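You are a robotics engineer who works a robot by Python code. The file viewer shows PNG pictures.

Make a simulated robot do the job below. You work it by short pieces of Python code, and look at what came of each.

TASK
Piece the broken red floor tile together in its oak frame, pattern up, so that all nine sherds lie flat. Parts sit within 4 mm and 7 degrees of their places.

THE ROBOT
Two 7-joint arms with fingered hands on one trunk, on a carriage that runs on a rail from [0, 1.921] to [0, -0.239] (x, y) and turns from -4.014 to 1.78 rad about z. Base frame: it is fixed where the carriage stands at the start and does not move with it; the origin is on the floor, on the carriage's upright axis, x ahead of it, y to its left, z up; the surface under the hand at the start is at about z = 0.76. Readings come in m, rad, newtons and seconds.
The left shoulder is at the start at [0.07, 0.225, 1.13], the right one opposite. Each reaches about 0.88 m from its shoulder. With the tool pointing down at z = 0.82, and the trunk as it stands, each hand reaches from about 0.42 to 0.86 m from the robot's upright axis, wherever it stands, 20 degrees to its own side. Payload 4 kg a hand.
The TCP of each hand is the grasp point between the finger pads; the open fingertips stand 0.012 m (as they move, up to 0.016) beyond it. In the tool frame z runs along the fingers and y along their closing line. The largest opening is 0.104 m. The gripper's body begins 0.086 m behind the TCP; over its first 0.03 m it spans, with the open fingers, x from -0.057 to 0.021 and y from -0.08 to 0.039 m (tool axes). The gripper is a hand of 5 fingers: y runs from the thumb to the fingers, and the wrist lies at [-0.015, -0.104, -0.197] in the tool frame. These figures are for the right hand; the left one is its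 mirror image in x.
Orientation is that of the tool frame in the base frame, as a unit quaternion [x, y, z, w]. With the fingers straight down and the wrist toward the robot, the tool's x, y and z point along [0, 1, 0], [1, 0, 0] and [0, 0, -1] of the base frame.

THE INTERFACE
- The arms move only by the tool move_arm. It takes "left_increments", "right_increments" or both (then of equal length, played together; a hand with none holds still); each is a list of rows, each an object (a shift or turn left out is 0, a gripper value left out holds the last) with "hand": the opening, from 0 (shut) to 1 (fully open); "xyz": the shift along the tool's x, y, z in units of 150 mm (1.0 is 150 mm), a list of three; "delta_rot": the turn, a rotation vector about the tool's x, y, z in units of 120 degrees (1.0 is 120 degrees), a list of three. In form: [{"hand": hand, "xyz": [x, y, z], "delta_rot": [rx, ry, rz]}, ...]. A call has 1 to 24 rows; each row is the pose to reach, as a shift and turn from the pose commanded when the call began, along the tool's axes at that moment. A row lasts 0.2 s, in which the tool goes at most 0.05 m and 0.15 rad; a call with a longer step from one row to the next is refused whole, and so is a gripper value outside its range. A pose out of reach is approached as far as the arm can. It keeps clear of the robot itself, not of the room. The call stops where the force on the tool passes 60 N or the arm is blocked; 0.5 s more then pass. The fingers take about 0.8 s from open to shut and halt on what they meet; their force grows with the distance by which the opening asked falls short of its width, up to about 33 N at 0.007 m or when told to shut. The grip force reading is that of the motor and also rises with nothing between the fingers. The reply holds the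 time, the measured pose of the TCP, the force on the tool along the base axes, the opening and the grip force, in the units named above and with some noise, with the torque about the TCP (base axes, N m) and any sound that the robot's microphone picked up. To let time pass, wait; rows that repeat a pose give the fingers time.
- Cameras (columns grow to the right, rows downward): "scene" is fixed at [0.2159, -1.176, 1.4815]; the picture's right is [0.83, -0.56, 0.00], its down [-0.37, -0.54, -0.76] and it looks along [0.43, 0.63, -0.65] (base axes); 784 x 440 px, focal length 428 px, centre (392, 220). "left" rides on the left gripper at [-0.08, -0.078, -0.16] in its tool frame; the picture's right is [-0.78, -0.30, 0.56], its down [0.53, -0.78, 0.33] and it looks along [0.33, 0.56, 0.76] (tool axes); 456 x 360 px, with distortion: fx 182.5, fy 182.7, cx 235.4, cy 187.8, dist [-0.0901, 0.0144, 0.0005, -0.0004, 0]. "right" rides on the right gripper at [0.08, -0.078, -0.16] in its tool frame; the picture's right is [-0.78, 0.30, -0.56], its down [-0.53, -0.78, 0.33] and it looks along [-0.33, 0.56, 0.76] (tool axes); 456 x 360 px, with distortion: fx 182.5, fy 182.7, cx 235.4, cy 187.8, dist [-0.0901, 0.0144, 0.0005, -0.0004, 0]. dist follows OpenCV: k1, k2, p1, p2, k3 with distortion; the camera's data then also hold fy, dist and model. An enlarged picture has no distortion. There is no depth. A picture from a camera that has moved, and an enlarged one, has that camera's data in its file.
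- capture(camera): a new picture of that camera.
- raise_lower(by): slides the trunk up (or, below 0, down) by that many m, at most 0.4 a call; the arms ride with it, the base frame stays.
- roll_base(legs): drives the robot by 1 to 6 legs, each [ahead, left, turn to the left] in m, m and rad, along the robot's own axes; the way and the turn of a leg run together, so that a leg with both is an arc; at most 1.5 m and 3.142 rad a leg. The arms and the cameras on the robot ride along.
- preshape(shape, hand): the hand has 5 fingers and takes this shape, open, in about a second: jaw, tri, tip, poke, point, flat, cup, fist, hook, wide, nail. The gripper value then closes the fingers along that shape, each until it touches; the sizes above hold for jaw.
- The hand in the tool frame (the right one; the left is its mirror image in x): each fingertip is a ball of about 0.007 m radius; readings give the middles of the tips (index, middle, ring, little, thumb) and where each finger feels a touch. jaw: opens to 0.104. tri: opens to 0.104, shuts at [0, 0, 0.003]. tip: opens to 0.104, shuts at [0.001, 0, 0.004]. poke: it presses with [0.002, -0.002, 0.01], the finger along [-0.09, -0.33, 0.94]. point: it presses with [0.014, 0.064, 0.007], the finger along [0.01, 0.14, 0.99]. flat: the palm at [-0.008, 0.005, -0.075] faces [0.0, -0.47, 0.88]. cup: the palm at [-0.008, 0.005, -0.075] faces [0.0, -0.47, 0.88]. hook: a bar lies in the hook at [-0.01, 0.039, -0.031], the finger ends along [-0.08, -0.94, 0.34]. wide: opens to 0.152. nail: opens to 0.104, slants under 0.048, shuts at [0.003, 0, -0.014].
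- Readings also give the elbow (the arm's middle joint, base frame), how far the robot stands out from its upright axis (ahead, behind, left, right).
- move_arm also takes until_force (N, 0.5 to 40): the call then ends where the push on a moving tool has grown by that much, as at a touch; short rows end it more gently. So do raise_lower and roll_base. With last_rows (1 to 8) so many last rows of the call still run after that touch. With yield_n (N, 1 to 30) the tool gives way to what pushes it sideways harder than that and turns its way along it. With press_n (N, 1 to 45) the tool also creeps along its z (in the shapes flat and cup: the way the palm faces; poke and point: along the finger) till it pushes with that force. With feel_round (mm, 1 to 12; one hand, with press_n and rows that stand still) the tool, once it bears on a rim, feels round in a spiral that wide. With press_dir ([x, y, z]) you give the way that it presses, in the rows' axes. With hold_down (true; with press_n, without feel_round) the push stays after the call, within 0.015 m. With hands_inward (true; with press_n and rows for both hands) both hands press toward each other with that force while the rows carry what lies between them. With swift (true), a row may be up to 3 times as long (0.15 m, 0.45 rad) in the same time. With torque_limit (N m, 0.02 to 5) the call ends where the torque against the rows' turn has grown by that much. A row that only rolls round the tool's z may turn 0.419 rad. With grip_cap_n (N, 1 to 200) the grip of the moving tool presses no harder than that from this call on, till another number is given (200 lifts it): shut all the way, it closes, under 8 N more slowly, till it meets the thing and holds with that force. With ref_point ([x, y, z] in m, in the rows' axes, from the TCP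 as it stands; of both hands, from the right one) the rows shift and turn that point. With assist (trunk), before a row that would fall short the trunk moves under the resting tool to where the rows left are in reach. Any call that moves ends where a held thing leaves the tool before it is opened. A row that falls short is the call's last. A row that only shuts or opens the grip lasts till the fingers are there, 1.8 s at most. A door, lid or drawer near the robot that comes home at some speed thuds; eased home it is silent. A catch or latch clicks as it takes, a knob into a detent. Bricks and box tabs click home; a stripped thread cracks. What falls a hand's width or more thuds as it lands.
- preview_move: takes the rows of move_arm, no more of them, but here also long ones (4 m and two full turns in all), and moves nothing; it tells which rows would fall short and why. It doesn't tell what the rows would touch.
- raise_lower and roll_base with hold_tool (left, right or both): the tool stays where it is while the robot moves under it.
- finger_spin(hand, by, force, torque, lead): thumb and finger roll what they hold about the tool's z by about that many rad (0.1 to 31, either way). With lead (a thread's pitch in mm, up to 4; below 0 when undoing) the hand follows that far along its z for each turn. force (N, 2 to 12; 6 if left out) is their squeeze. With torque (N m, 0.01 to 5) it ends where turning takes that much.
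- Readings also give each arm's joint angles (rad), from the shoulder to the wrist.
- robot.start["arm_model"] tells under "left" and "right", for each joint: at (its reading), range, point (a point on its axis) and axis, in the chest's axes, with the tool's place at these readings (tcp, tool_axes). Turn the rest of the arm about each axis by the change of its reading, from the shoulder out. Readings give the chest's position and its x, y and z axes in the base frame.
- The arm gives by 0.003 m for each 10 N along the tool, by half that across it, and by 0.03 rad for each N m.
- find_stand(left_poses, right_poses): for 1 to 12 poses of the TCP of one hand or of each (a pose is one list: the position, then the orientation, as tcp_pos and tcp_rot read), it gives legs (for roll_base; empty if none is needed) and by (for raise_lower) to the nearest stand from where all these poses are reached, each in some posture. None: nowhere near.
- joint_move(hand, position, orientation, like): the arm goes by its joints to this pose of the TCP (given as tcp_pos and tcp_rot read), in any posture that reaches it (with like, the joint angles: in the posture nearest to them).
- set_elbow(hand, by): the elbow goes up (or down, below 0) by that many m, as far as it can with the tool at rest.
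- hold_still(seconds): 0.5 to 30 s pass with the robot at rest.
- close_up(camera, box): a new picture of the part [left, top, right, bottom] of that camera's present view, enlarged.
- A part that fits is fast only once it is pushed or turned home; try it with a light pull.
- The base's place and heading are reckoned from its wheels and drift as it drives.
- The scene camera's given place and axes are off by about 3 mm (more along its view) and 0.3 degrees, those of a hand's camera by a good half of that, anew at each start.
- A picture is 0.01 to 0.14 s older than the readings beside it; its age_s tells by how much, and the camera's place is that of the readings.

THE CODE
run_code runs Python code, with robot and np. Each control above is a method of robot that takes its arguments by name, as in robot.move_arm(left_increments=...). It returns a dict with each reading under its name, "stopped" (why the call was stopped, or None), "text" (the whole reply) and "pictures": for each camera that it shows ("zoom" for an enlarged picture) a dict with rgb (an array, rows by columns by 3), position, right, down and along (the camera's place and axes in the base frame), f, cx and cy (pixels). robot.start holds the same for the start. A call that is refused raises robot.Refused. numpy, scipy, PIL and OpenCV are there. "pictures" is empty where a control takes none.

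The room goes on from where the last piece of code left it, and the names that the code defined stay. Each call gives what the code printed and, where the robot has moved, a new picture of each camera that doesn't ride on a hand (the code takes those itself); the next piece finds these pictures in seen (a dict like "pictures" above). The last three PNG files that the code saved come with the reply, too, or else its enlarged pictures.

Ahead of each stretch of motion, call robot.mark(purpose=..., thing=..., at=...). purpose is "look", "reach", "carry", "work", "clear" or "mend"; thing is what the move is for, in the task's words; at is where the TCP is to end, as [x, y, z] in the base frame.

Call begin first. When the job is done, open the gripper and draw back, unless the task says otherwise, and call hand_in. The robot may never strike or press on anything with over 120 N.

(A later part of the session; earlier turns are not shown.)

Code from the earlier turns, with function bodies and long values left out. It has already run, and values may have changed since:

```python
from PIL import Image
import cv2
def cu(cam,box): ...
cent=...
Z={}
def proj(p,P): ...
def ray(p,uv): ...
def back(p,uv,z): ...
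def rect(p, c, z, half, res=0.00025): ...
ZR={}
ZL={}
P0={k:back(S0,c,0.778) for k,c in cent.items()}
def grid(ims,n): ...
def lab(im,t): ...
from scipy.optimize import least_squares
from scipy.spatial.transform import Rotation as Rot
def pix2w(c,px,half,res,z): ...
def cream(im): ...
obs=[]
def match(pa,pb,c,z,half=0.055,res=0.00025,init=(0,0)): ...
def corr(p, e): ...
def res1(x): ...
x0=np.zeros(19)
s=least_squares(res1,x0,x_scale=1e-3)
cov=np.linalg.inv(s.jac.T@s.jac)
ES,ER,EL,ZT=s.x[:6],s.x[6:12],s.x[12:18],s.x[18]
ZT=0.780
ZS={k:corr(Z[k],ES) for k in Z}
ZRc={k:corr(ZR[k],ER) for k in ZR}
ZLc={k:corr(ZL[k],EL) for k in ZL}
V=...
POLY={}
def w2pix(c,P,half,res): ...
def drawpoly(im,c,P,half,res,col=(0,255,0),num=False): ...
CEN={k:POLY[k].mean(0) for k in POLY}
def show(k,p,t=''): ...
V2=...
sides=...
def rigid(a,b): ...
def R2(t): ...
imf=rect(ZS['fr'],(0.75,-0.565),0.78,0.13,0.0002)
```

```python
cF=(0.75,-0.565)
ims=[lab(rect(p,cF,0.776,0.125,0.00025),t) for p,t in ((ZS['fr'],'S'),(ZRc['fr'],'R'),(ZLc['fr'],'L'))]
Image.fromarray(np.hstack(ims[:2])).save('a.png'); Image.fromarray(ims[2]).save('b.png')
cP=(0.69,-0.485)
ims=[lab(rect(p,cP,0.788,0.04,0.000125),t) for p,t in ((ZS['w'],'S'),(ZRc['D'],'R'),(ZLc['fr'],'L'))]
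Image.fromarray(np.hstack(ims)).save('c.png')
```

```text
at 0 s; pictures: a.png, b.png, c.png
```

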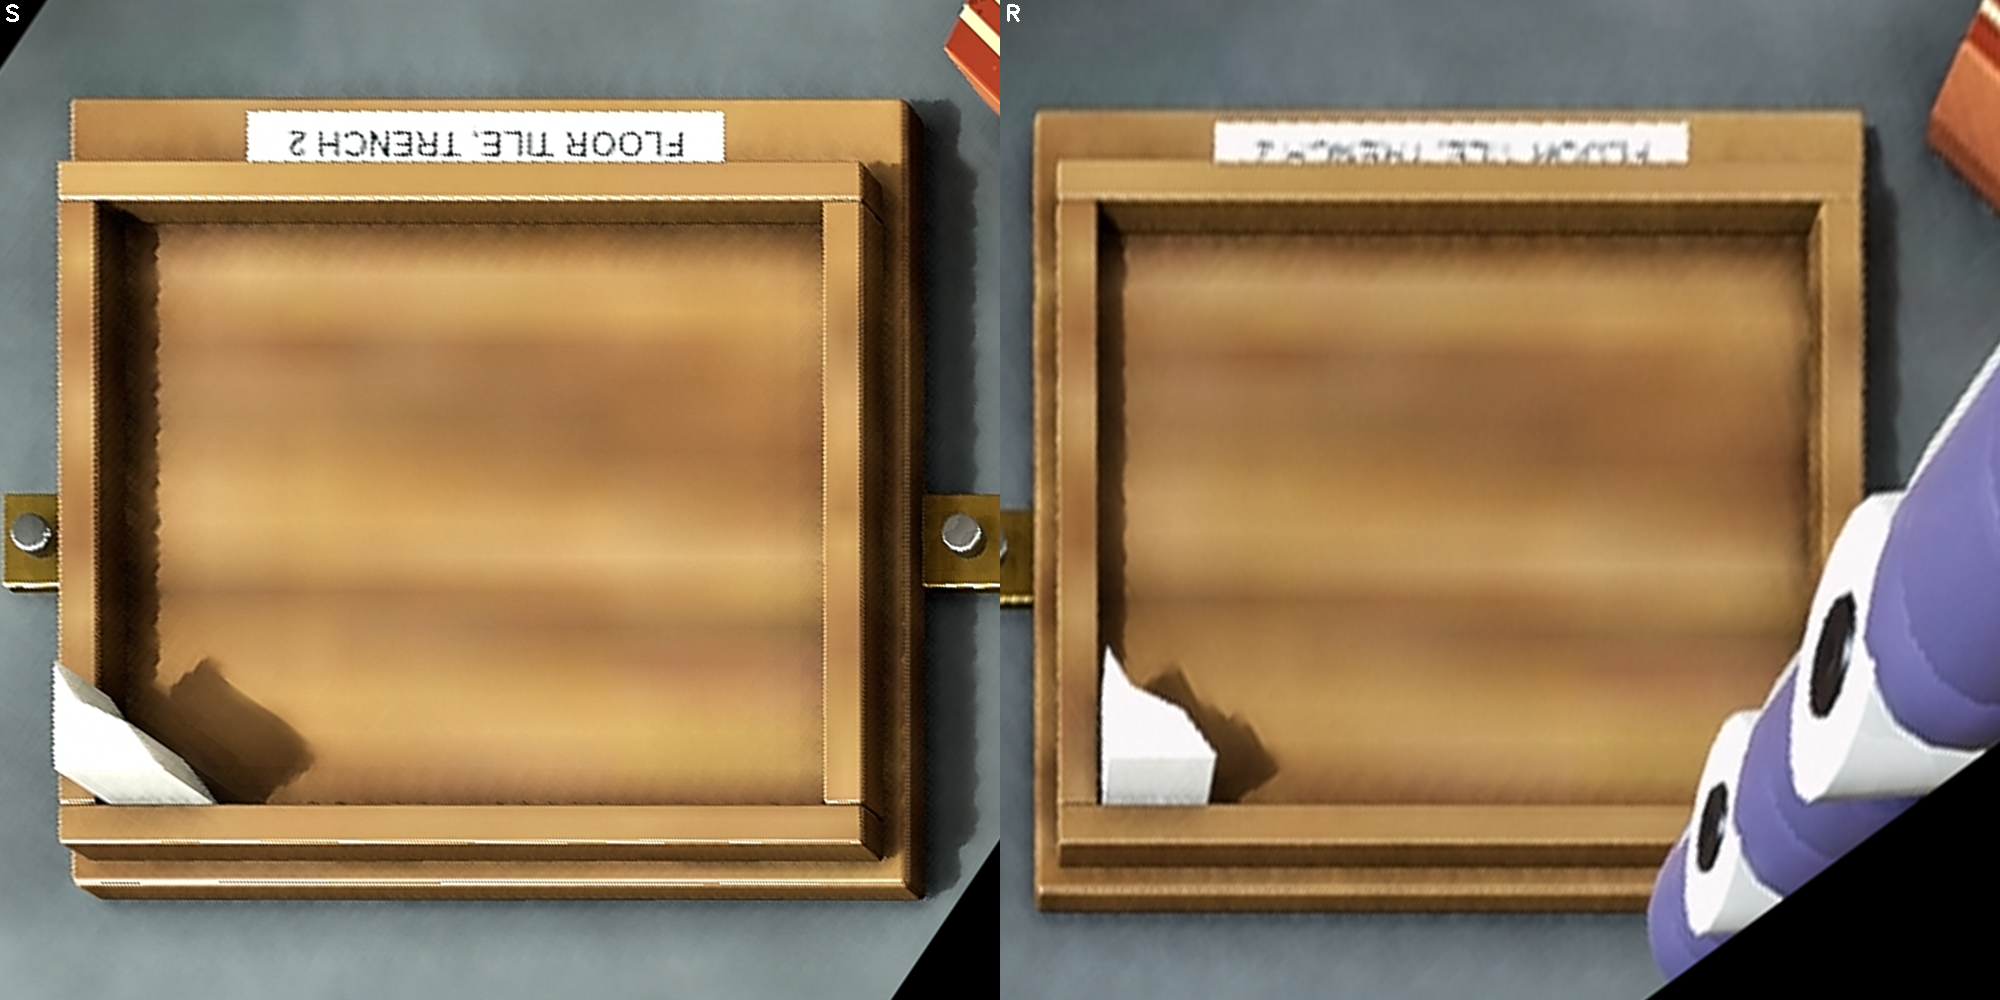

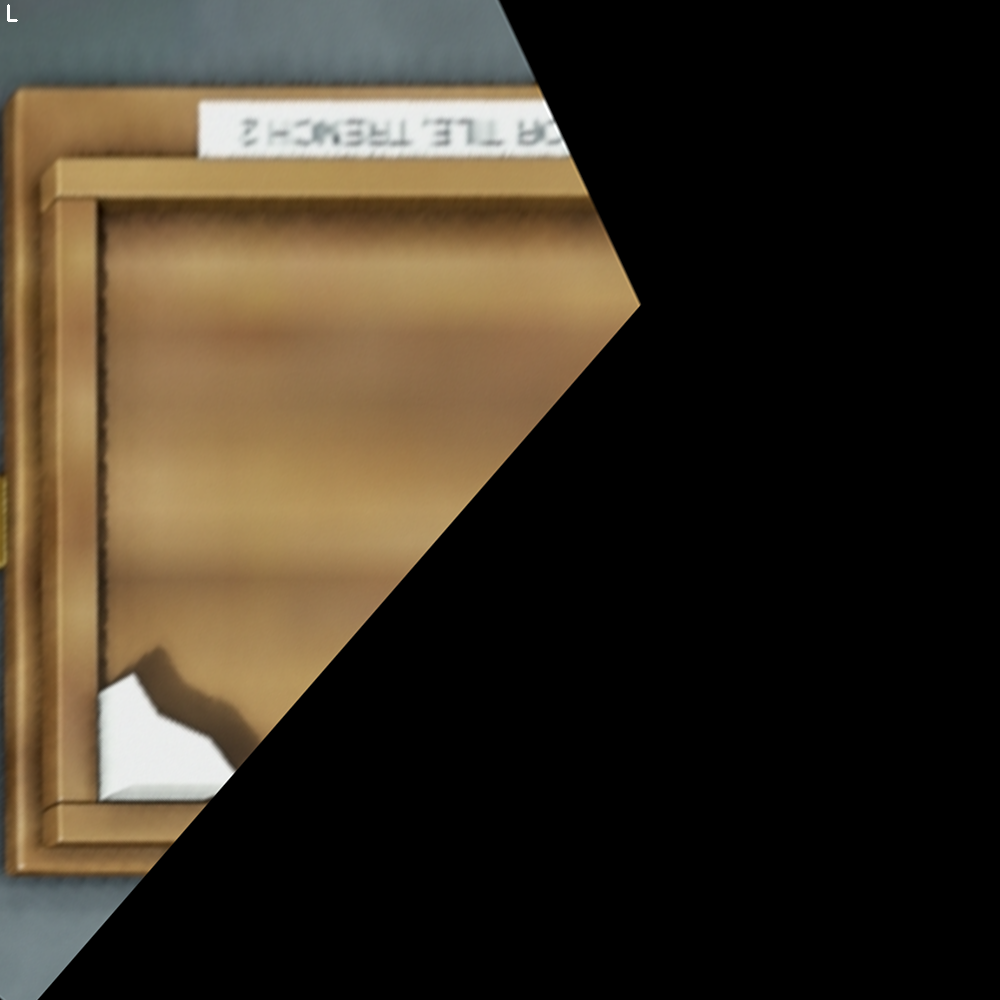

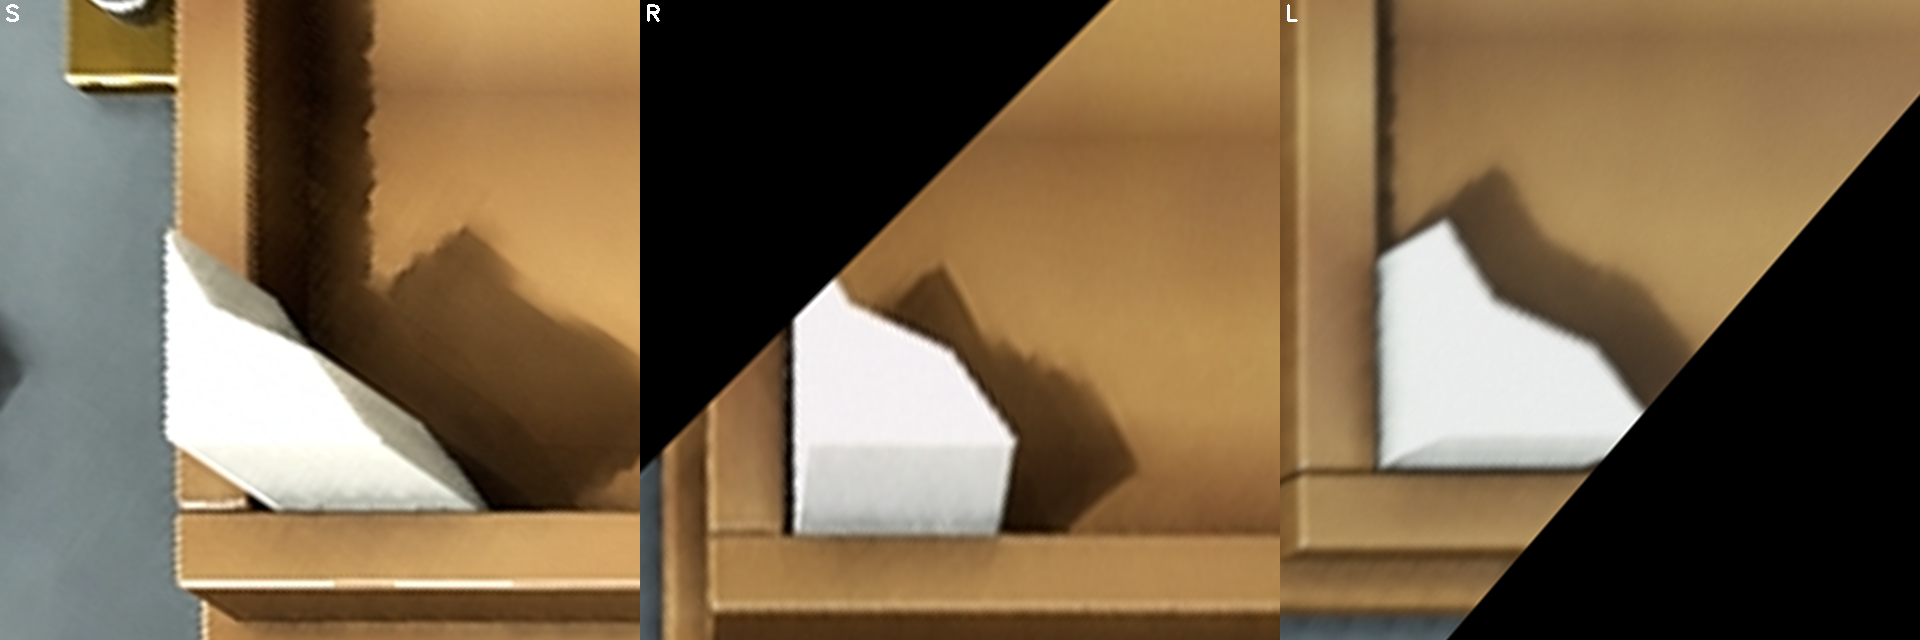

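```python
FX0,FX1,FY0,FY1=0.674,0.825,-0.64575,-0.46425
PL=pix2w(cP,[(166,223),(213,300),(314,346),(380,440),(166,441)],0.04,0.000125,0.788)[:,:2]
def centroid(P):
    Q=np.roll(P,-1,0); cr=P[:,0]*Q[:,1]-Q[:,0]*P[:,1]; return ((P+Q)*cr[:,None]).sum(0)/(3*cr.sum())
CEN={k:centroid(POLY[k]) for k in POLY}
LOC={k:POLY[k]-CEN[k] for k in POLY}   # local coords: world axes at the start
def place(k,q): return LOC[k]@R2(q[2]).T+q[:2]
def sdist(P,pts):
    A=P;B=np.roll(P,-1,0); d=B-A
    t=np.clip(((pts[:,None]-A)*d).sum(-1)/(d*d).sum(-1),0,1)
    D=np.linalg.norm(pts[:,None]-(A+t[...,None]*d),axis=-1).min(1)
    x,y=pts[:,0:1],pts[:,1:2]
    with np.errstate(all='ignore'):
        ins=(((A[:,1]>y)!=(B[:,1]>y))&(x<(B[:,0]-A[:,0])*(y-A[:,1])/(B[:,1]-A[:,1])+A[:,0])).sum(1)%2==1
    return np.where(ins,-D,D)
def samp(P,step=0.003,margin=0.003):
    o=[]
    for a,b in zip(P,np.roll(P,-1,0)):
        L=np.linalg.norm(b-a); n=max(2,int(L/step))
        for t in np.linspace(margin/L,1-margin/L,n): o.append(a+t*(b-a))
    return np.array(o)
stripe={'A':(7,0),'B':(0,1),'C':(1,2),'E':(10,0),'H':(10,0),'I':(6,7)}
def ang(v): return np.arctan2(v[1],v[0])
def init(order):
    q={}
    def al(k,e,d): return d-ang(LOC[k][e[1]]-LOC[k][e[0]])
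    def put(k,th,i,pt): q[k]=np.array([*(np.array(pt)-R2(th)@LOC[k][i]),th])
    g=0.001
    put('B',al('B',(0,1),np.pi/2),0,(FX0+g,FY0+g))
    put('A',al('A',(7,0),-np.pi/2),0,(FX1-g,FY0+g))
    put('C',al('C',(1,2),-np.pi/2),1,(FX1-g,FY1-g))
    put('H',al('H',(10,0),np.pi/2),0,(FX0+g,FY1-0.030))
    def att(k,s_,j,t):
        th,tr,_=rigid(LOC[k][s_],place(j,q[j])[t[::-1]]); q[k]=np.array([*tr,th])
    att('F',[0,1,2,3],'C',[6,7,8,0]); att('D',[4,5,6,7],'B',[5,6,7,8])
    n,f=order
    put(n,al(n,stripe[n],np.pi/2),stripe[n][1],place('H',q['H'])[10]-[0,0.002])
    put(f,al(f,stripe[f],-np.pi/2),stripe[f][0],place('C',q['C'])[2]-[0,0.002])
    att('G',[0,1,2,3],'I',[0,1,2,3])
    return q
SP={k:samp(LOC[k]) for k in LOC}
ks=list(LOC)
def gaps(q):
    out={}
    W={k:place(k,q[k]) for k in q}; W['P']=PL
    for k in q:
        pts=SP[k]@R2(q[k][2]).T+q[k][:2]
        dw=np.min([pts[:,0]-FX0,FX1-pts[:,0],pts[:,1]-FY0,FY1-pts[:,1]],0)
        dn=np.min([sdist(W[j],pts) for j in W if j!=k],0)
        out[k]=(dw,dn)
    return out
def resq(x):
    q={k:x[3*i:3*i+3] for i,k in enumerate(ks)}
    o=[]
    for k,(dw,dn) in gaps(q).items(): o.append(np.where(dw<dn,dw-x[27],dn-x[28]))
    return np.concatenate(o)*1000
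def mosaic(q,res=0.0002,half=0.1):
    c=(0.7495,-0.555); n=int(round(2*half/res)); im=np.full((n,n,3),60,np.uint8)
    a=(np.arange(n)+0.5)*res-half
    XY=np.stack([c[0]-a[:,None]+0*a[None,:],c[1]-a[None,:]+0*a[:,None]],-1)
    for k in q:
        src=(XY-q[k][:2])@R2(q[k][2])+CEN[k]
        p=ZRc[k] if k in ZRc else ZS[k]
        uv=proj(p,np.concatenate([src,np.full((n,n,1),ZT)],-1)).astype(np.float32)
        t=cv2.remap(p['rgb'],uv[...,0]-.5,uv[...,1]-.5,cv2.INTER_LINEAR)
        m=np.zeros((n,n),np.uint8); cv2.fillPoly(m,[np.round((w2pix(c,place(k,q[k]),half,res)-.5)*16).astype(np.int32)],1,8,4)
        im[m>0]=t[m>0]
        u=w2pix(c,q[k][:2],half,res); cv2.putText(im,k,(int(u[0]),int(u[1])),cv2.FONT_HERSHEY_SIMPLEX,1,(0,255,255),2)
    drawpoly(im,c,PL,half,res,(255,255,255)); drawpoly(im,c,[(FX0,FY0),(FX0,FY1),(FX1,FY1),(FX1,FY0)],half,res)
    return im
sol={}
for order in ('EI','IE'):
    q=init(order); x=np.concatenate([q[k] for k in ks]+[[0.001,0.0015]])
    s=least_squares(resq,x,x_scale=[1e-3,1e-3,0.03]*9+[1e-3]*2,max_nfev=40)
    sol[order]={k:s.x[3*i:3*i+3] for i,k in enumerate(ks)}
    print(order,np.sqrt((s.fun**2).mean()),s.x[27:])
Image.fromarray(np.hstack([mosaic(sol[o]) for o in sol])).save('a.png')
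```

```text
EI 0.30389530120702835 [0.00157952 0.00120834]
IE 0.7689616956646393 [0.00112794 0.00158075]
at 0 s; pictures: a.png
```

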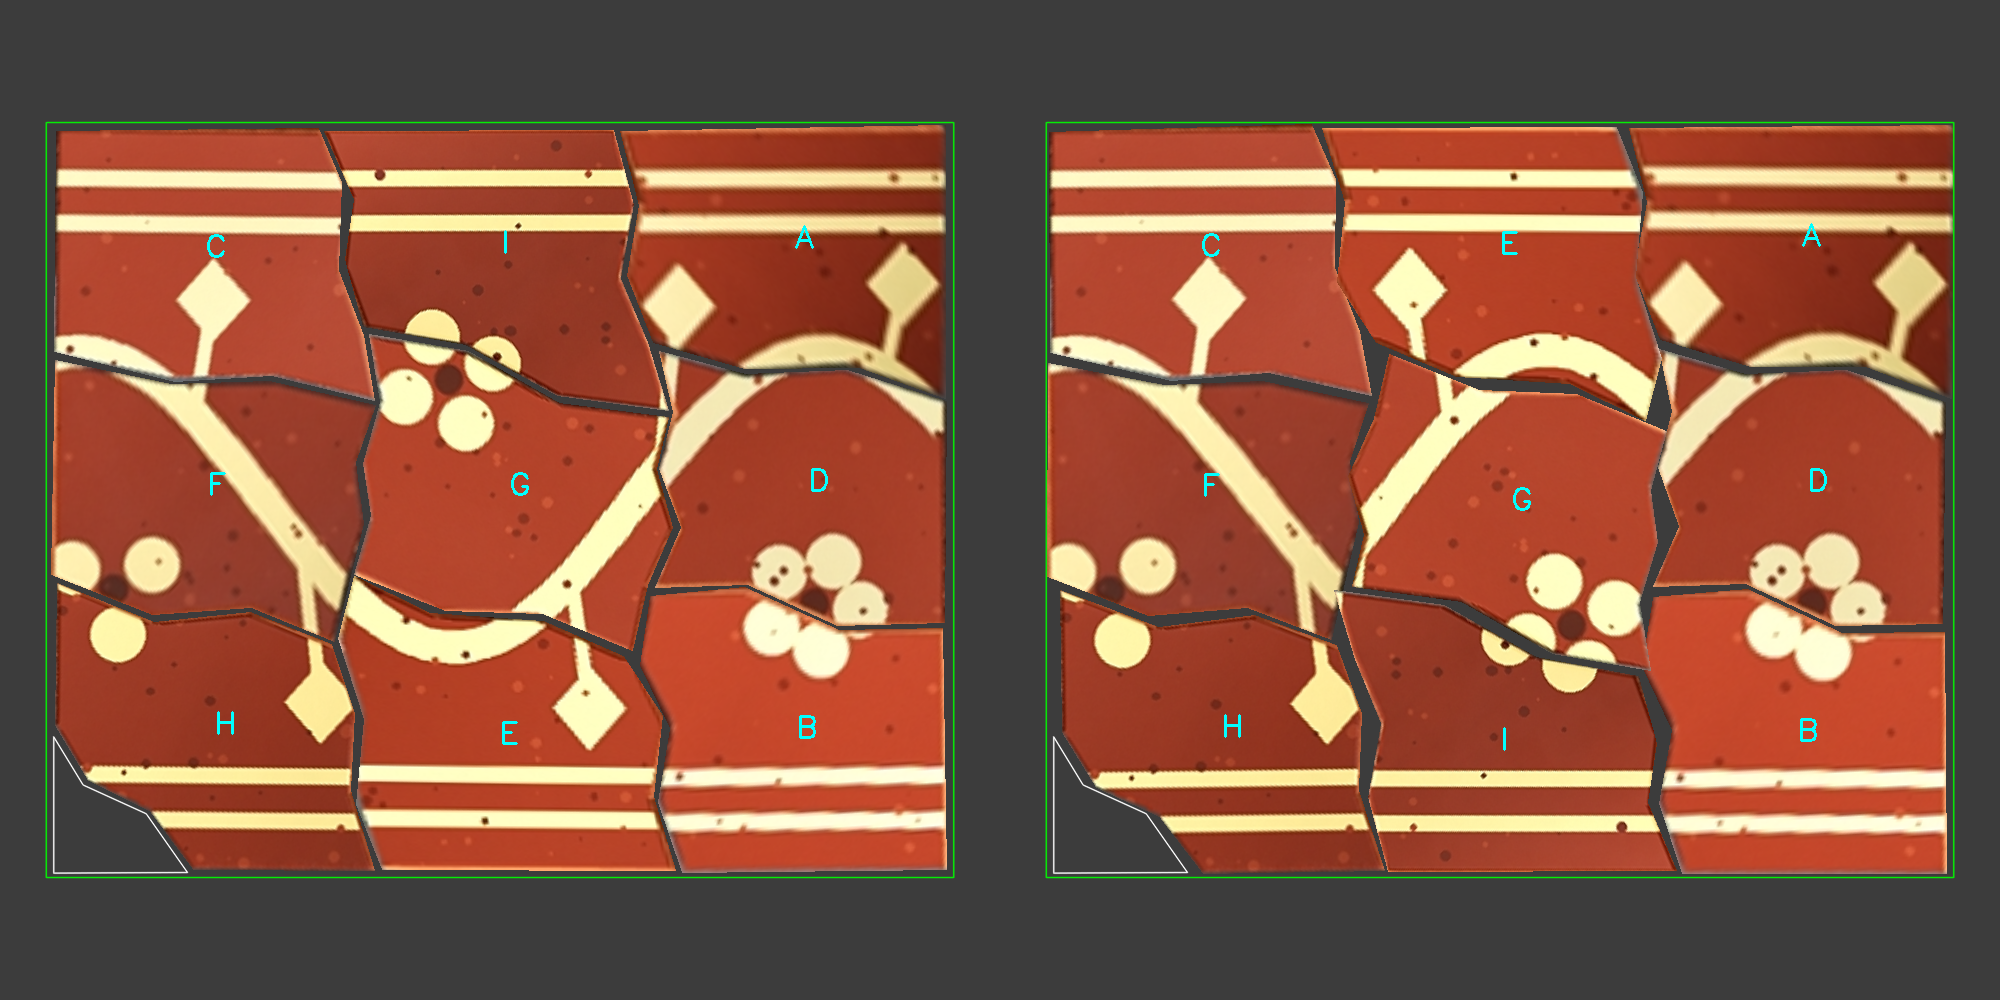

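```python
Q=sol['EI']
def wrap(a): return (a+np.pi)%(2*np.pi)-np.pi
for k in Q: print(k,np.round(CEN[k],4),np.round(Q[k][:2],4),round(np.degrees(wrap(Q[k][2])),1))
AM=robot.start['arm_model']
def fk(side,q):
    m=AM[side]; R=np.eye(3); t=np.zeros(3); pts=[];axs=[]
    for i in range(7):
        p=np.array(m['point'][i]); a=np.array(m['axis'][i]); a=a/np.linalg.norm(a)
        pts.append(R@p+t); axs.append(R@a)
        Ri=Rot.from_rotvec(a*(q[i]-m['at'][i])).as_matrix()
        t=t+R@(p-Ri@p); R=R@Ri
    return R@np.array(m['tcp'])+t, R@np.array(m['tool_axes']).T, np.array(pts),np.array(axs)
def Rtool(psi,tilt=0.0):
    y=np.array([np.cos(psi),np.sin(psi),0]); z=np.array([0,0,-1.]); x=np.cross(y,z)
    R=np.stack([x,y,z],1)
    return R@Rot.from_rotvec([-tilt,0,0]).as_matrix()
print(Rtool(0), Rot.from_matrix(Rtool(0)).as_quat())
for h in (0,0.3,0.6,0.9):
    sh=np.array([0,-0.239])+R2(h)@np.array([0.07,-0.225])
    print('heading',h,sh)
    for k in Q:
        o=[]
        for c,z in ((CEN[k],0.778),(Q[k][:2],0.786)):
            ok=[]
            for psi in range(-180,180,5):
                w=np.array([*c,z])+Rtool(np.radians(psi))@np.array([-0.015,-0.104,-0.197])
                if np.linalg.norm(w-[*sh,1.05])<0.645: ok.append(psi)
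            o.append((min(ok),max(ok),len(ok)) if ok else None)
        print('  ',k,o)
```

```text
A [ 0.7877 -0.2553] [ 0.8    -0.6141] -146.5
B [ 0.6867 -0.3601] [ 0.7019 -0.6143] 133.2
C [ 0.4955 -0.2948] [ 0.7982 -0.496 ] 108.5
D [ 0.5718 -0.4676] [ 0.7513 -0.6168] -0.8
E [ 0.8608 -0.7131] [ 0.7007 -0.5549] 44.5
F [ 0.5389 -0.6672] [ 0.7505 -0.4964] 17.0
G [ 0.6672 -0.7423] [ 0.7505 -0.5569] 3.9
H [ 0.5124 -0.78  ] [ 0.7029 -0.4979] 101.3
I [ 0.5277 -0.9368] [ 0.7991 -0.5554] 167.0
[[ 0.  1.  0.]
 [ 1.  0.  0.]
 [ 0.  0. -1.]] [0.70710678 0.70710678 0.         0.        ]
heading 0 [ 0.07  -0.464]
   A [None, (-25, -15, 3)]
   B [(-90, 90, 37), (-100, 55, 32)]
   C [(-180, 175, 72), (-40, 20, 13)]
   D [(-180, 175, 72), (-70, 30, 21)]
   E [None, (-100, 70, 35)]
   F [(-180, 175, 72), (-70, 50, 25)]
   G [(-105, 40, 30), (-75, 40, 24)]
   H [(-180, 175, 62), (-100, 75, 36)]
   I [(-130, 20, 31), (-40, 10, 11)]
heading 0.3 [ 0.1333656 -0.4332643]
   A [(-55, 70, 26), (-80, 30, 23)]
   B [(-135, 135, 55), (-135, 80, 44)]
   C [(-180, 175, 72), (-80, 55, 28)]
   D [(-180, 175, 72), (-105, 55, 33)]
   E [None, (-140, 100, 49)]
   F [(-180, 175, 72), (-110, 80, 39)]
   G [(-135, 60, 40), (-110, 70, 37)]
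   H [(-180, 175, 72), (-140, 110, 51)]
   I [(-145, 25, 35), (-80, 45, 26)]
heading 0.6 [ 0.18481805 -0.38517554]
   A [(-90, 100, 39), (-105, 45, 31)]
   B [(-180, 175, 72), (-160, 100, 53)]
   C [(-180, 175, 72), (-110, 75, 38)]
   D [(-180, 175, 72), (-130, 70, 41)]
   E [None, (-180, 130, 63)]
   F [(-180, 175, 72), (-140, 100, 49)]
   G [(-150, 60, 43), (-135, 85, 45)]
   H [(-180, 175, 72), (-180, 175, 72)]
   I [(-145, 10, 32), (-110, 60, 35)]
heading 0.9 [ 0.21976125 -0.32402936]
   A [(-125, 125, 51), (-115, 45, 33)]
   B [(-180, 175, 72), (-170, 95, 54)]
   C [(-180, 175, 72), (-130, 80, 43)]
   D [(-180, 175, 72), (-140, 65, 42)]
   E [None, (-180, 175, 72)]
   F [(-180, 175, 72), (-165, 110, 56)]
   G [(-150, 45, 40), (-150, 90, 49)]
   H [(-180, 175, 63), (-180, 175, 72)]
   I [(-130, -15, 24), (-120, 60, 37)]
at 0 s; pictures: none, as the robot has not moved
```

```python
def Rtool(psi,side=0.0):
    # side>0: the wrist leans toward the tool's +x (index side)
    y=np.array([np.cos(psi),np.sin(psi),0]); z=np.array([0,0,-1.]); x=np.cross(y,z)
    return np.stack([x,y,z],1)@Rot.from_rotvec([0,-side,0]).as_matrix()
print(Rtool(0,0.2)@[0,0,-1])
RNG=np.array(AM['right']['range'])
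def ik(p,R,q0,side='right',it=80,pull=None):
    q=np.array(q0,float)
    for i in range(it):
        pp,RR,pts,axs=fk(side,q)
        e=np.concatenate([p-pp,0.3*Rot.from_matrix(R@RR.T).as_rotvec()])
        J=np.vstack([np.cross(axs,pp-pts).T,0.3*axs.T])
        Ji=J.T@np.linalg.inv(J@J.T+1e-4*np.eye(6))
        dq=Ji@e
        mid=RNG.mean(1); hw=(RNG[:,1]-RNG[:,0])/2
        g=-((q-mid)/hw)**5*0.3; g[3]=0
        dq+=(np.eye(7)-Ji@J)@g*(i<it-15)
        dq*=min(1,0.3/np.abs(dq).max())
        q=np.clip(q+dq,RNG[:,0],RNG[:,1])
    return q,np.linalg.norm(e),pts
def tochest(p,R,h,dz,by=-0.239):
    Rz=Rot.from_rotvec([0,0,h]).as_matrix()
    return Rz.T@(np.array(p)-[0,by,1.13+dz]),Rz.T@R
opts={'A':[(-85,0)],'B':[(-8,0),(90,0),(-90,0)],'C':[(-8,0),(-85,0)],'D':[(-90,0),(-8,0)],'E':[(-8,0),(-8,8),(-8,-8)],'F':[(-95,0),(-8,0)],'G':[(-12,0),(-90,0)],'H':[(-8,0),(92,0)],'I':[(-3,-10),(-3,-15)]}
q00=AM['right']['at']
for h,dz in ((0.5,-0.08),(0.65,-0.08)):
    print('h',h,dz)
    for k in opts:
        for psi,sd in opts[k]:
            o=[]
            for c,z,ps in ((CEN[k],0.779,np.radians(psi)-wrap(Q[k][2])),(Q[k][:2],0.787,np.radians(psi))):
                p,R=tochest([*c,z],Rtool(ps,np.radians(sd)),h,dz)
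                q,e,pts=ik(p,R,q00)
                o.append('psi %4d e %.3f d %.3f q %s'%(np.degrees(wrap(ps)),e,np.linalg.norm(p+R@[-0.015,-0.104,-0.197]-[0.07,-0.225,0]),np.round(q,1)))
            print(k,psi,sd,' | '.join(o))
```

```text
[0.         0.19866933 0.98006658]
h 0.5 -0.08
A -85 0 psi   61 e 0.000 d 0.589 q [ 1.   0.8 -0.7  1.1  1.4 -1.2 -0.6] | psi  -85 e 0.026 d 0.620 q [-1.2  2.3  0.2  0.8  1.9 -1.2  1.8]
B -8 0 psi -141 e 0.060 d 0.606 q [-1.2  2.6  0.4  1.   2.4 -1.7  3. ] | psi   -8 e 0.000 d 0.482 q [ 0.4  1.8 -0.9  1.6  1.2 -0.6  0.9]
B 90 0 psi  -43 e 0.000 d 0.450 q [-1.   2.3  0.4  1.8  1.3 -1.2  2.2] | psi   90 e 0.000 d 0.635 q [ 0.9  1.3 -0.7  0.7  1.9 -1.7 -1.7]
B -90 0 psi  136 e 0.000 d 0.608 q [ 1.3  1.  -1.3  0.9  2.  -1.8 -1.9] | psi  -90 e 0.000 d 0.533 q [-0.8  2.1  0.1  1.4  1.5 -1.3  2.2]
C -8 0 psi -116 e 0.084 d 0.422 q [-0.9  2.6  0.3  1.9  2.3 -1.2  3. ] | psi   -8 e 0.000 d 0.536 q [ 0.7  1.2 -0.6  1.4  0.9 -1.2  0.7]
C -85 0 psi  166 e 0.000 d 0.448 q [ 1.3  1.1 -1.4  1.8  2.1 -1.6 -1.8] | psi  -85 e 0.035 d 0.609 q [-1.2  2.5  0.3  0.9  1.9 -1.3  2. ]
D -90 0 psi  -89 e 0.000 d 0.395 q [-0.7  2.2  0.2  2.   1.5 -1.4  2.8] | psi  -90 e 0.000 d 0.581 q [-1.   2.2  0.2  1.1  1.7 -1.2  2.1]
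D -8 0 psi   -7 e 0.000 d 0.314 q [ 0.6  1.8 -1.   2.3  0.7 -1.   1.5] | psi   -8 e 0.000 d 0.527 q [ 0.4  1.6 -0.6  1.4  1.3 -0.8  0.7]
E -8 0 psi  -52 e 0.002 d 0.664 q [ 1.3  0.9 -0.5  0.1  0.3 -1.   0.7] | psi   -8 e 0.000 d 0.458 q [ 0.3  1.7 -0.7  1.7  1.1 -0.8  1. ]
E -8 8 psi  -52 e 0.153 d 0.679 q [-1.2  2.2  0.3  0.3  2.2 -0.9  0.8] | psi   -8 e 0.000 d 0.453 q [ 0.2  1.7 -0.5  1.8  1.  -1.   1. ]
E -8 -8 psi  -52 e 0.000 d 0.651 q [ 1.   1.  -0.4  0.5  0.5 -1.   0.8] | psi   -8 e 0.000 d 0.464 q [ 0.4  1.8 -0.8  1.7  1.2 -0.6  1. ]
F -95 0 psi -112 e 0.000 d 0.433 q [-0.   2.  -0.6  1.8  1.5 -1.4  2.6] | psi  -95 e 0.000 d 0.579 q [-1.1  2.4  0.3  1.1  1.8 -1.4  2.3]
F -8 0 psi  -25 e 0.000 d 0.364 q [ 0.8  2.2 -1.5  2.1  0.8 -0.6  1.5] | psi   -8 e 0.000 d 0.490 q [ 0.4  1.3 -0.4  1.6  0.9 -1.1  0.9]
G -12 0 psi  -15 e 0.000 d 0.516 q [ 0.7  1.9 -1.3  1.5  1.5 -0.5  0.6] | psi  -11 e 0.000 d 0.503 q [ 0.3  1.5 -0.4  1.5  1.  -1.   0.9]
G -90 0 psi  -93 e 0.000 d 0.548 q [ 0.2  1.6 -0.4  1.3  1.  -1.6  1.9] | psi  -90 e 0.000 d 0.572 q [-1.   2.3  0.3  1.2  1.7 -1.3  2.2]
H -8 0 psi -109 e 0.000 d 0.461 q [ 0.4  2.  -1.1  1.7  1.4 -1.3  2.4] | psi   -8 e 0.000 d 0.444 q [ 0.2  1.6 -0.4  1.8  1.  -1.   1.1]
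H 92 0 psi   -9 e 0.000 d 0.450 q [ 1.1  2.3 -1.7  1.8  1.7 -0.4  0.1] | psi   91 e 0.000 d 0.590 q [ 0.8  1.3 -0.7  1.1  2.  -1.5 -1.4]
I -3 -10 psi -170 e 0.231 d 0.655 q [ 0.9  1.6 -1.3  0.6  1.4 -1.8 -3. ] | psi   -2 e 0.000 d 0.563 q [ 0.5  1.3 -0.5  1.2  1.3 -0.9  0.4]
I -3 -15 psi -170 e 0.194 d 0.643 q [ 0.7  1.6 -1.2  0.7  1.4 -1.7 -3. ] | psi   -2 e 0.000 d 0.569 q [ 0.5  1.4 -0.5  1.2  1.4 -0.8  0.3]
h 0.65 -0.08
A -85 0 psi   61 e 0.000 d 0.565 q [ 0.8  1.1 -0.6  1.2  1.4 -1.1 -0.5] | psi  -85 e 0.000 d 0.603 q [-1.   2.1  0.1  1.   1.7 -1.2  1.9]
B -8 0 psi -141 e 0.000 d 0.579 q [-1.1  2.4  0.2  1.1  2.4 -1.6  3. ] | psi   -8 e 0.000 d 0.475 q [ 0.6  2.  -1.2  1.7  1.3 -0.4  0.9]
B 90 0 psi  -43 e 0.000 d 0.422 q [-0.8  2.1  0.2  1.9  1.2 -1.2  2.2] | psi   90 e 0.000 d 0.630 q [ 0.9  1.6 -1.2  0.7  2.4 -1.5 -1.9]
B -90 0 psi  136 e 0.000 d 0.587 q [ 1.1  1.2 -1.1  1.1  2.  -1.7 -1.9] | psi  -90 e 0.000 d 0.517 q [-0.2  1.8 -0.3  1.5  1.4 -1.4  2.2]
C -8 0 psi -116 e 0.076 d 0.389 q [-0.8  2.6  0.1  2.   2.4 -1.1  3. ] | psi   -8 e 0.000 d 0.520 q [ 0.3  1.6 -0.5  1.5  1.1 -0.9  0.9]
C -85 0 psi  166 e 0.000 d 0.421 q [ 1.1  1.4 -1.2  1.9  2.1 -1.6 -1.8] | psi  -85 e 0.000 d 0.586 q [-1.   2.2  0.2  1.1  1.7 -1.3  2.1]
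D -90 0 psi  -89 e 0.000 d 0.371 q [-0.3  2.  -0.2  2.1  1.4 -1.5  2.8] | psi  -90 e 0.000 d 0.565 q [ 0.8  1.4 -0.9  1.2  0.9 -1.7  1.9]
D -8 0 psi   -7 e 0.000 d 0.300 q [ 0.8  2.1 -1.4  2.3  0.7 -0.9  1.6] | psi   -8 e 0.000 d 0.519 q [ 0.6  1.9 -1.1  1.5  1.5 -0.5  0.7]
E -8 0 psi  -52 e 0.000 d 0.654 q [ 1.   1.2 -0.4  0.4  0.5 -1.1  0.8] | psi   -8 e 0.000 d 0.447 q [ 0.6  2.  -1.1  1.8  1.1 -0.6  1.1]
E -8 8 psi  -52 e 0.006 d 0.667 q [ 1.2  1.1 -0.3  0.2  0.1 -1.1  0.7] | psi   -8 e 0.000 d 0.440 q [ 0.5  1.9 -1.1  1.8  1.  -0.7  1.2]
E -8 -8 psi  -52 e 0.000 d 0.642 q [ 0.7  1.3 -0.5  0.6  0.8 -1.   0.9] | psi   -8 e 0.000 d 0.456 q [ 0.6  2.  -1.2  1.7  1.3 -0.4  1. ]
F -95 0 psi -112 e 0.000 d 0.424 q [ 0.3  2.1 -1.1  1.9  1.5 -1.3  2.6] | psi  -95 e 0.000 d 0.557 q [-0.9  2.2  0.1  1.3  1.7 -1.4  2.3]
F -8 0 psi  -25 e 0.000 d 0.367 q [ 0.8  2.4 -1.7  2.1  0.7 -0.5  1.6] | psi   -8 e 0.000 d 0.474 q [ 0.4  1.8 -0.8  1.7  1.1 -0.8  1.1]
G -12 0 psi  -15 e 0.000 d 0.517 q [ 0.9  2.1 -1.6  1.5  1.6 -0.4  0.5] | psi  -11 e 0.000 d 0.491 q [ 0.5  1.8 -0.9  1.6  1.2 -0.7  1.1]
G -90 0 psi  -93 e 0.000 d 0.541 q [ 0.3  1.9 -1.   1.3  1.4 -1.2  2. ] | psi  -90 e 0.000 d 0.553 q [-0.8  2.   0.1  1.3  1.6 -1.3  2.2]
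H -8 0 psi -109 e 0.000 d 0.461 q [ 0.6  2.2 -1.5  1.7  1.4 -1.2  2.3] | psi   -8 e 0.000 d 0.429 q [ 0.5  1.9 -1.   1.9  1.  -0.7  1.3]
H 92 0 psi   -9 e 0.000 d 0.462 q [ 1.2  2.5 -1.8  1.7  1.8 -0.4 -0.1] | psi   91 e 0.000 d 0.579 q [ 0.9  1.6 -1.2  1.1  2.3 -1.3 -1.6]
I -3 -10 psi -170 e 0.249 d 0.660 q [ 1.1  1.7 -1.9  0.5  1.7 -1.6 -3. ] | psi   -2 e 0.000 d 0.553 q [ 0.7  1.7 -1.1  1.3  1.7 -0.6  0.4]
I -3 -15 psi -170 e 0.211 d 0.647 q [ 1.   1.7 -1.8  0.7  1.7 -1.6 -3. ] | psi   -2 e 0.000 d 0.560 q [ 0.9  1.7 -1.2  1.2  1.9 -0.6  0.3]
at 0 s; pictures: none, as the robot has not moved
```

```python
def sweep(p,R,n=14):
    # all solutions in the start's wrist branch: best joint margin
    rng=np.random.default_rng(0); best=None
    w=p+R@[-0.015,-0.104,-0.197]; d=np.linalg.norm(w-[0.07,-0.225,0])
    if d>0.662: return d,None
    for i in range(n):
        q0=np.array([rng.uniform(-0.3,1.5),rng.uniform(1,2.3),rng.uniform(-1.8,0),1.2,rng.uniform(0.7,2.3),-1.2,rng.choice([-1.5,0.5,2.3])])
        q,e,pts=ik(p,R,q0,it=45)
        if e<0.001 and q[5]<0:
            m=np.minimum(q-RNG[:,0],RNG[:,1]-q); m[3]=9
            if best is None or m.min()>best[0]: best=(round(m.min(),2),np.round(q,1),round(pts[3][2],2))
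    return d,best
opts={'C':[(-8,0),(0,0),(-8,-8),(95,8),(90,8)],'E':[(-8,0),(-8,-6)],'I':[(-3,-8),(3,-8),(3,-12)],'B':[(90,0)],'H':[(-8,0),(92,0)]}
for h,dz in ((0.55,-0.1),(0.7,-0.1)):
    print('h',h,dz)
    for k in opts:
        for psi,sd in opts[k]:
            o=[]
            for c,z,ps in ((CEN[k],0.779,np.radians(psi)-wrap(Q[k][2])),(Q[k][:2],0.787,np.radians(psi))):
                p,R=tochest([*c,z],Rtool(ps,np.radians(sd)),h,dz)
                d,b=sweep(p,R,6)
                o.append('psi %4d d %.3f %s'%(np.degrees(wrap(ps)),d,None if b is None else '%.2f %s el %.2f'%b))
            print(k,psi,sd,' | '.join(o))
```

```text
h 0.55 -0.1
C -8 0 psi -116 d 0.407 0.11 [ 1.7  0.9 -1.9  1.9  1.8 -1.9 -2.7] el 0.03 | psi   -8 d 0.528 0.98 [ 1.1  1.4 -1.2  1.4  1.1 -1.   0.8] el -0.02
C 0 0 psi -108 d 0.397 0.11 [ 1.8  0.9 -2.   2.   1.8 -1.9 -2.8] el 0.04 | psi    0 d 0.532 1.07 [ 1.2  1.4 -1.2  1.4  1.2 -0.9  0.6] el -0.02
C -8 -8 psi -116 d 0.393 0.13 [ 1.8  0.9 -2.   2.   1.8 -1.9 -2.6] el 0.04 | psi   -8 d 0.530 1.11 [ 1.   1.5 -1.1  1.4  1.2 -0.9  0.8] el -0.02
C 95 8 psi  -13 d 0.264 0.12 [ 1.5  1.1 -1.7  2.4  0.9 -1.9  2. ] el -0.02 | psi   95 d 0.653 0.43 [ 1.3  1.1 -1.   0.4  1.9 -1.6 -1.8] el -0.04
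C 90 8 psi  -18 d 0.272 0.10 [ 1.6  1.1 -1.8  2.4  0.9 -1.9  2.1] el -0.01 | psi   90 d 0.644 0.52 [ 1.2  1.1 -1.   0.6  2.  -1.5 -1.7] el -0.04
E -8 0 psi  -52 d 0.658 0.96 [ 1.3  1.1 -1.2  0.3  0.9 -1.1  0.8] el -0.03 | psi   -8 d 0.451 0.80 [ 1.1  1.8 -1.3  1.8  1.1 -0.9  0.9] el 0.03
E -8 -6 psi  -52 d 0.648 0.99 [ 1.2  1.2 -1.2  0.5  1.  -1.   0.9] el -0.04 | psi   -8 d 0.456 0.77 [ 1.1  1.8 -1.4  1.7  1.2 -0.8  0.9] el 0.03
I -3 -8 psi -170 d 0.660 0.23 [ 0.9  1.5 -1.2  0.3  1.2 -1.8  2.3] el -0.02 | psi   -2 d 0.555 1.08 [ 0.2  1.4 -0.2  1.3  1.3 -0.9  0.4] el -0.05
I 3 -8 psi -164 d 0.648 0.32 [ 0.3  1.6 -0.8  0.5  1.5 -1.7  2.4] el 0.01 | psi    2 d 0.563 1.08 [ 0.3  1.4 -0.2  1.2  1.4 -0.9  0.2] el -0.05
I 3 -12 psi -164 d 0.636 0.42 [ 0.2  1.7 -1.   0.7  1.7 -1.6  2.5] el 0.03 | psi    2 d 0.569 1.09 [ 0.2  1.4 -0.2  1.2  1.5 -0.9  0.2] el -0.05
B 90 0 psi  -43 d 0.437 0.27 [ 1.3  1.2 -1.4  1.8  0.8 -1.7  1.9] el -0.03 | psi   90 d 0.631 0.41 [ 1.2  1.4 -1.3  0.7  2.2 -1.6 -1.8] el -0.02
H -8 0 psi -109 d 0.457 0.50 [ 0.7  2.1 -1.3  1.7  1.3 -1.4  2.3] el 0.11 | psi   -8 d 0.436 0.90 [ 1.1  1.7 -1.3  1.8  1.  -1.   1.1] el 0.01
H 92 0 psi   -9 d 0.451 0.27 [-0.2  2.3 -1.5  1.8 -1.6 -0.7 -2.2] el 0.21 | psi   91 d 0.584 0.61 [ 1.2  1.4 -1.3  1.1  2.2 -1.4 -1.5] el -0.02
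h 0.7 -0.1
C -8 0 psi -116 d 0.376 0.05 [ 1.7  1.2 -1.9  2.1  1.8 -2.  -2.7] el 0.01 | psi   -8 d 0.514 0.89 [ 1.1  1.7 -1.3  1.5  1.2 -0.9  0.9] el 0.01
C 0 0 psi -108 d 0.365 0.05 [ 1.7  1.2 -1.9  2.1  1.8 -2.  -2.7] el 0.02 | psi    0 d 0.519 0.88 [ 1.1  1.7 -1.3  1.5  1.3 -0.8  0.7] el 0.01
C -8 -8 psi -116 d 0.361 0.06 [ 1.7  1.1 -2.   2.1  1.8 -1.9 -2.5] el 0.02 | psi   -8 d 0.518 0.85 [ 1.1  1.7 -1.4  1.5  1.3 -0.8  0.8] el 0.02
C 95 8 psi  -13 d 0.232 None | psi   95 d 0.642 0.49 [ 1.1  1.3 -1.1  0.6  2.1 -1.5 -1.8] el -0.03
C 90 8 psi  -18 d 0.239 None | psi   90 d 0.634 0.59 [ 1.1  1.4 -1.2  0.7  2.2 -1.4 -1.7] el -0.02
E -8 0 psi  -52 d 0.650 0.96 [ 1.1  1.4 -1.1  0.5  1.  -1.   0.9] el -0.03 | psi   -8 d 0.442 0.56 [ 1.1  2.  -1.5  1.8  1.2 -0.8  0.9] el 0.05
E -8 -6 psi  -52 d 0.641 1.05 [ 1.1  1.5 -1.2  0.6  1.2 -1.   1. ] el -0.02 | psi   -8 d 0.449 0.54 [ 1.2  2.  -1.5  1.8  1.3 -0.7  0.8] el 0.05
I -3 -8 psi -170 d 0.667 None | psi   -2 d 0.546 0.81 [ 1.2  1.8 -1.5  1.3  1.6 -0.7  0.4] el 0.02
I 3 -8 psi -164 d 0.655 0.47 [ 0.7  1.7 -1.9  0.4  2.1 -1.5  2.2] el 0.01 | psi    2 d 0.555 0.81 [ 1.2  1.8 -1.5  1.3  1.7 -0.7  0.2] el 0.02
I 3 -12 psi -164 d 0.643 0.55 [ 0.6  1.8 -1.8  0.6  2.  -1.5  2.4] el 0.04 | psi    2 d 0.561 0.81 [ 1.3  1.8 -1.5  1.2  1.9 -0.7  0.1] el 0.01
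B 90 0 psi  -43 d 0.411 0.30 [ 1.   1.4 -1.2  1.9  0.9 -1.7  1.9] el -0.02 | psi   90 d 0.628 0.44 [ 1.3  1.7 -1.6  0.8  2.4 -1.6 -1.8] el 0.00
H -8 0 psi -109 d 0.460 0.33 [ 0.6  2.2 -1.5  1.7  1.5 -1.1  2.3] el 0.16 | psi   -8 d 0.423 0.65 [ 1.1  1.9 -1.4  1.9  1.  -0.9  1.1] el 0.05
H 92 0 psi   -9 d 0.465 0.39 [-0.4  2.2 -1.8  1.7 -1.4 -1.  -2.1] el 0.17 | psi   91 d 0.575 0.56 [ 1.5  1.7 -1.6  1.2  2.3 -1.4 -1.6] el 0.00
at 0 s; pictures: none, as the robot has not moved
```

```python
robot.mark(purpose='reach',thing='red sherd (far left corner of the tile)',at=[float(CEN['C'][0]),float(CEN['C'][1]),0.779])
r=robot.preshape(shape='tri',hand='right')
print(r['text'])
R1=robot.capture(camera='right')['pictures']['right']
zz=cu('scene',[170,80,330,200])
Image.fromarray(zz['rgb']).save('a.png')
Image.fromarray(R1['rgb']).resize((912,720),Image.LANCZOS).save('b.png')
```

```text
clock: 0.9
left_tcp_pos: [0.6186, -0.0879, 1.0951]
left_tcp_rot: [0.707, 0.707, 0.001, 0.0]
left_contact_force: [-0.3, -0.6, 0.2]
left_wrist_torque: [0.02, -0.02, -0.01]
left_gripper_width: 0.1037
left_grasp_force: 0.2
left_shape: jaw
left_fingertips: [[-0.006, 0.0575, 0.0032], [0.0112, 0.059, 0.0034], [0.0281, 0.0603, 0.0], [0.0435, 0.0568, -0.0195], [-0.0006, -0.059, 0.0023]]
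left_joint angles: [1.852, 0.037, -1.466, 1.248, -1.944, 1.538, -1.943]
left_elbow: [0.399, 0.219, 1.2273]
right_tcp_pos: [0.3676, -0.5048, 1.0469]
right_tcp_rot: [0.707, 0.707, 0.001, 0.0]
right_contact_force: [-0.1, 0.5, 0.2]
right_wrist_torque: [-0.01, -0.01, -0.02]
right_gripper_width: 0.1023
right_grasp_force: 0.0
right_shape: tri
right_fingertips: [[0.0081, 0.0582, 0.0019], [-0.0095, 0.0593, 0.0042], [-0.0248, -0.0083, -0.0501], [-0.036, -0.0088, -0.0563], [-0.0001, -0.0585, 0.0018]]
right_joint angles: [0.801, 2.206, -0.801, 2.073, 1.984, -0.812, 0.019]
right_elbow: [-0.0569, -0.5076, 1.2722]
trunk travel left (down, up): [-0.625, 0.315]
robot x, y, heading: [-0.0013, 0.0006, 0.004]
stands out: [0.695, 0.228, 2.141, 0.583]
chest position: [-0.0006, -0.0003, 1.1297]
chest axes: [[1.0, 0.0, 0.0], [0.0, 1.0, 0.0], [0.0, 0.0, 1.0]]
at 1 s; pictures: scene, a.png, b.png
```

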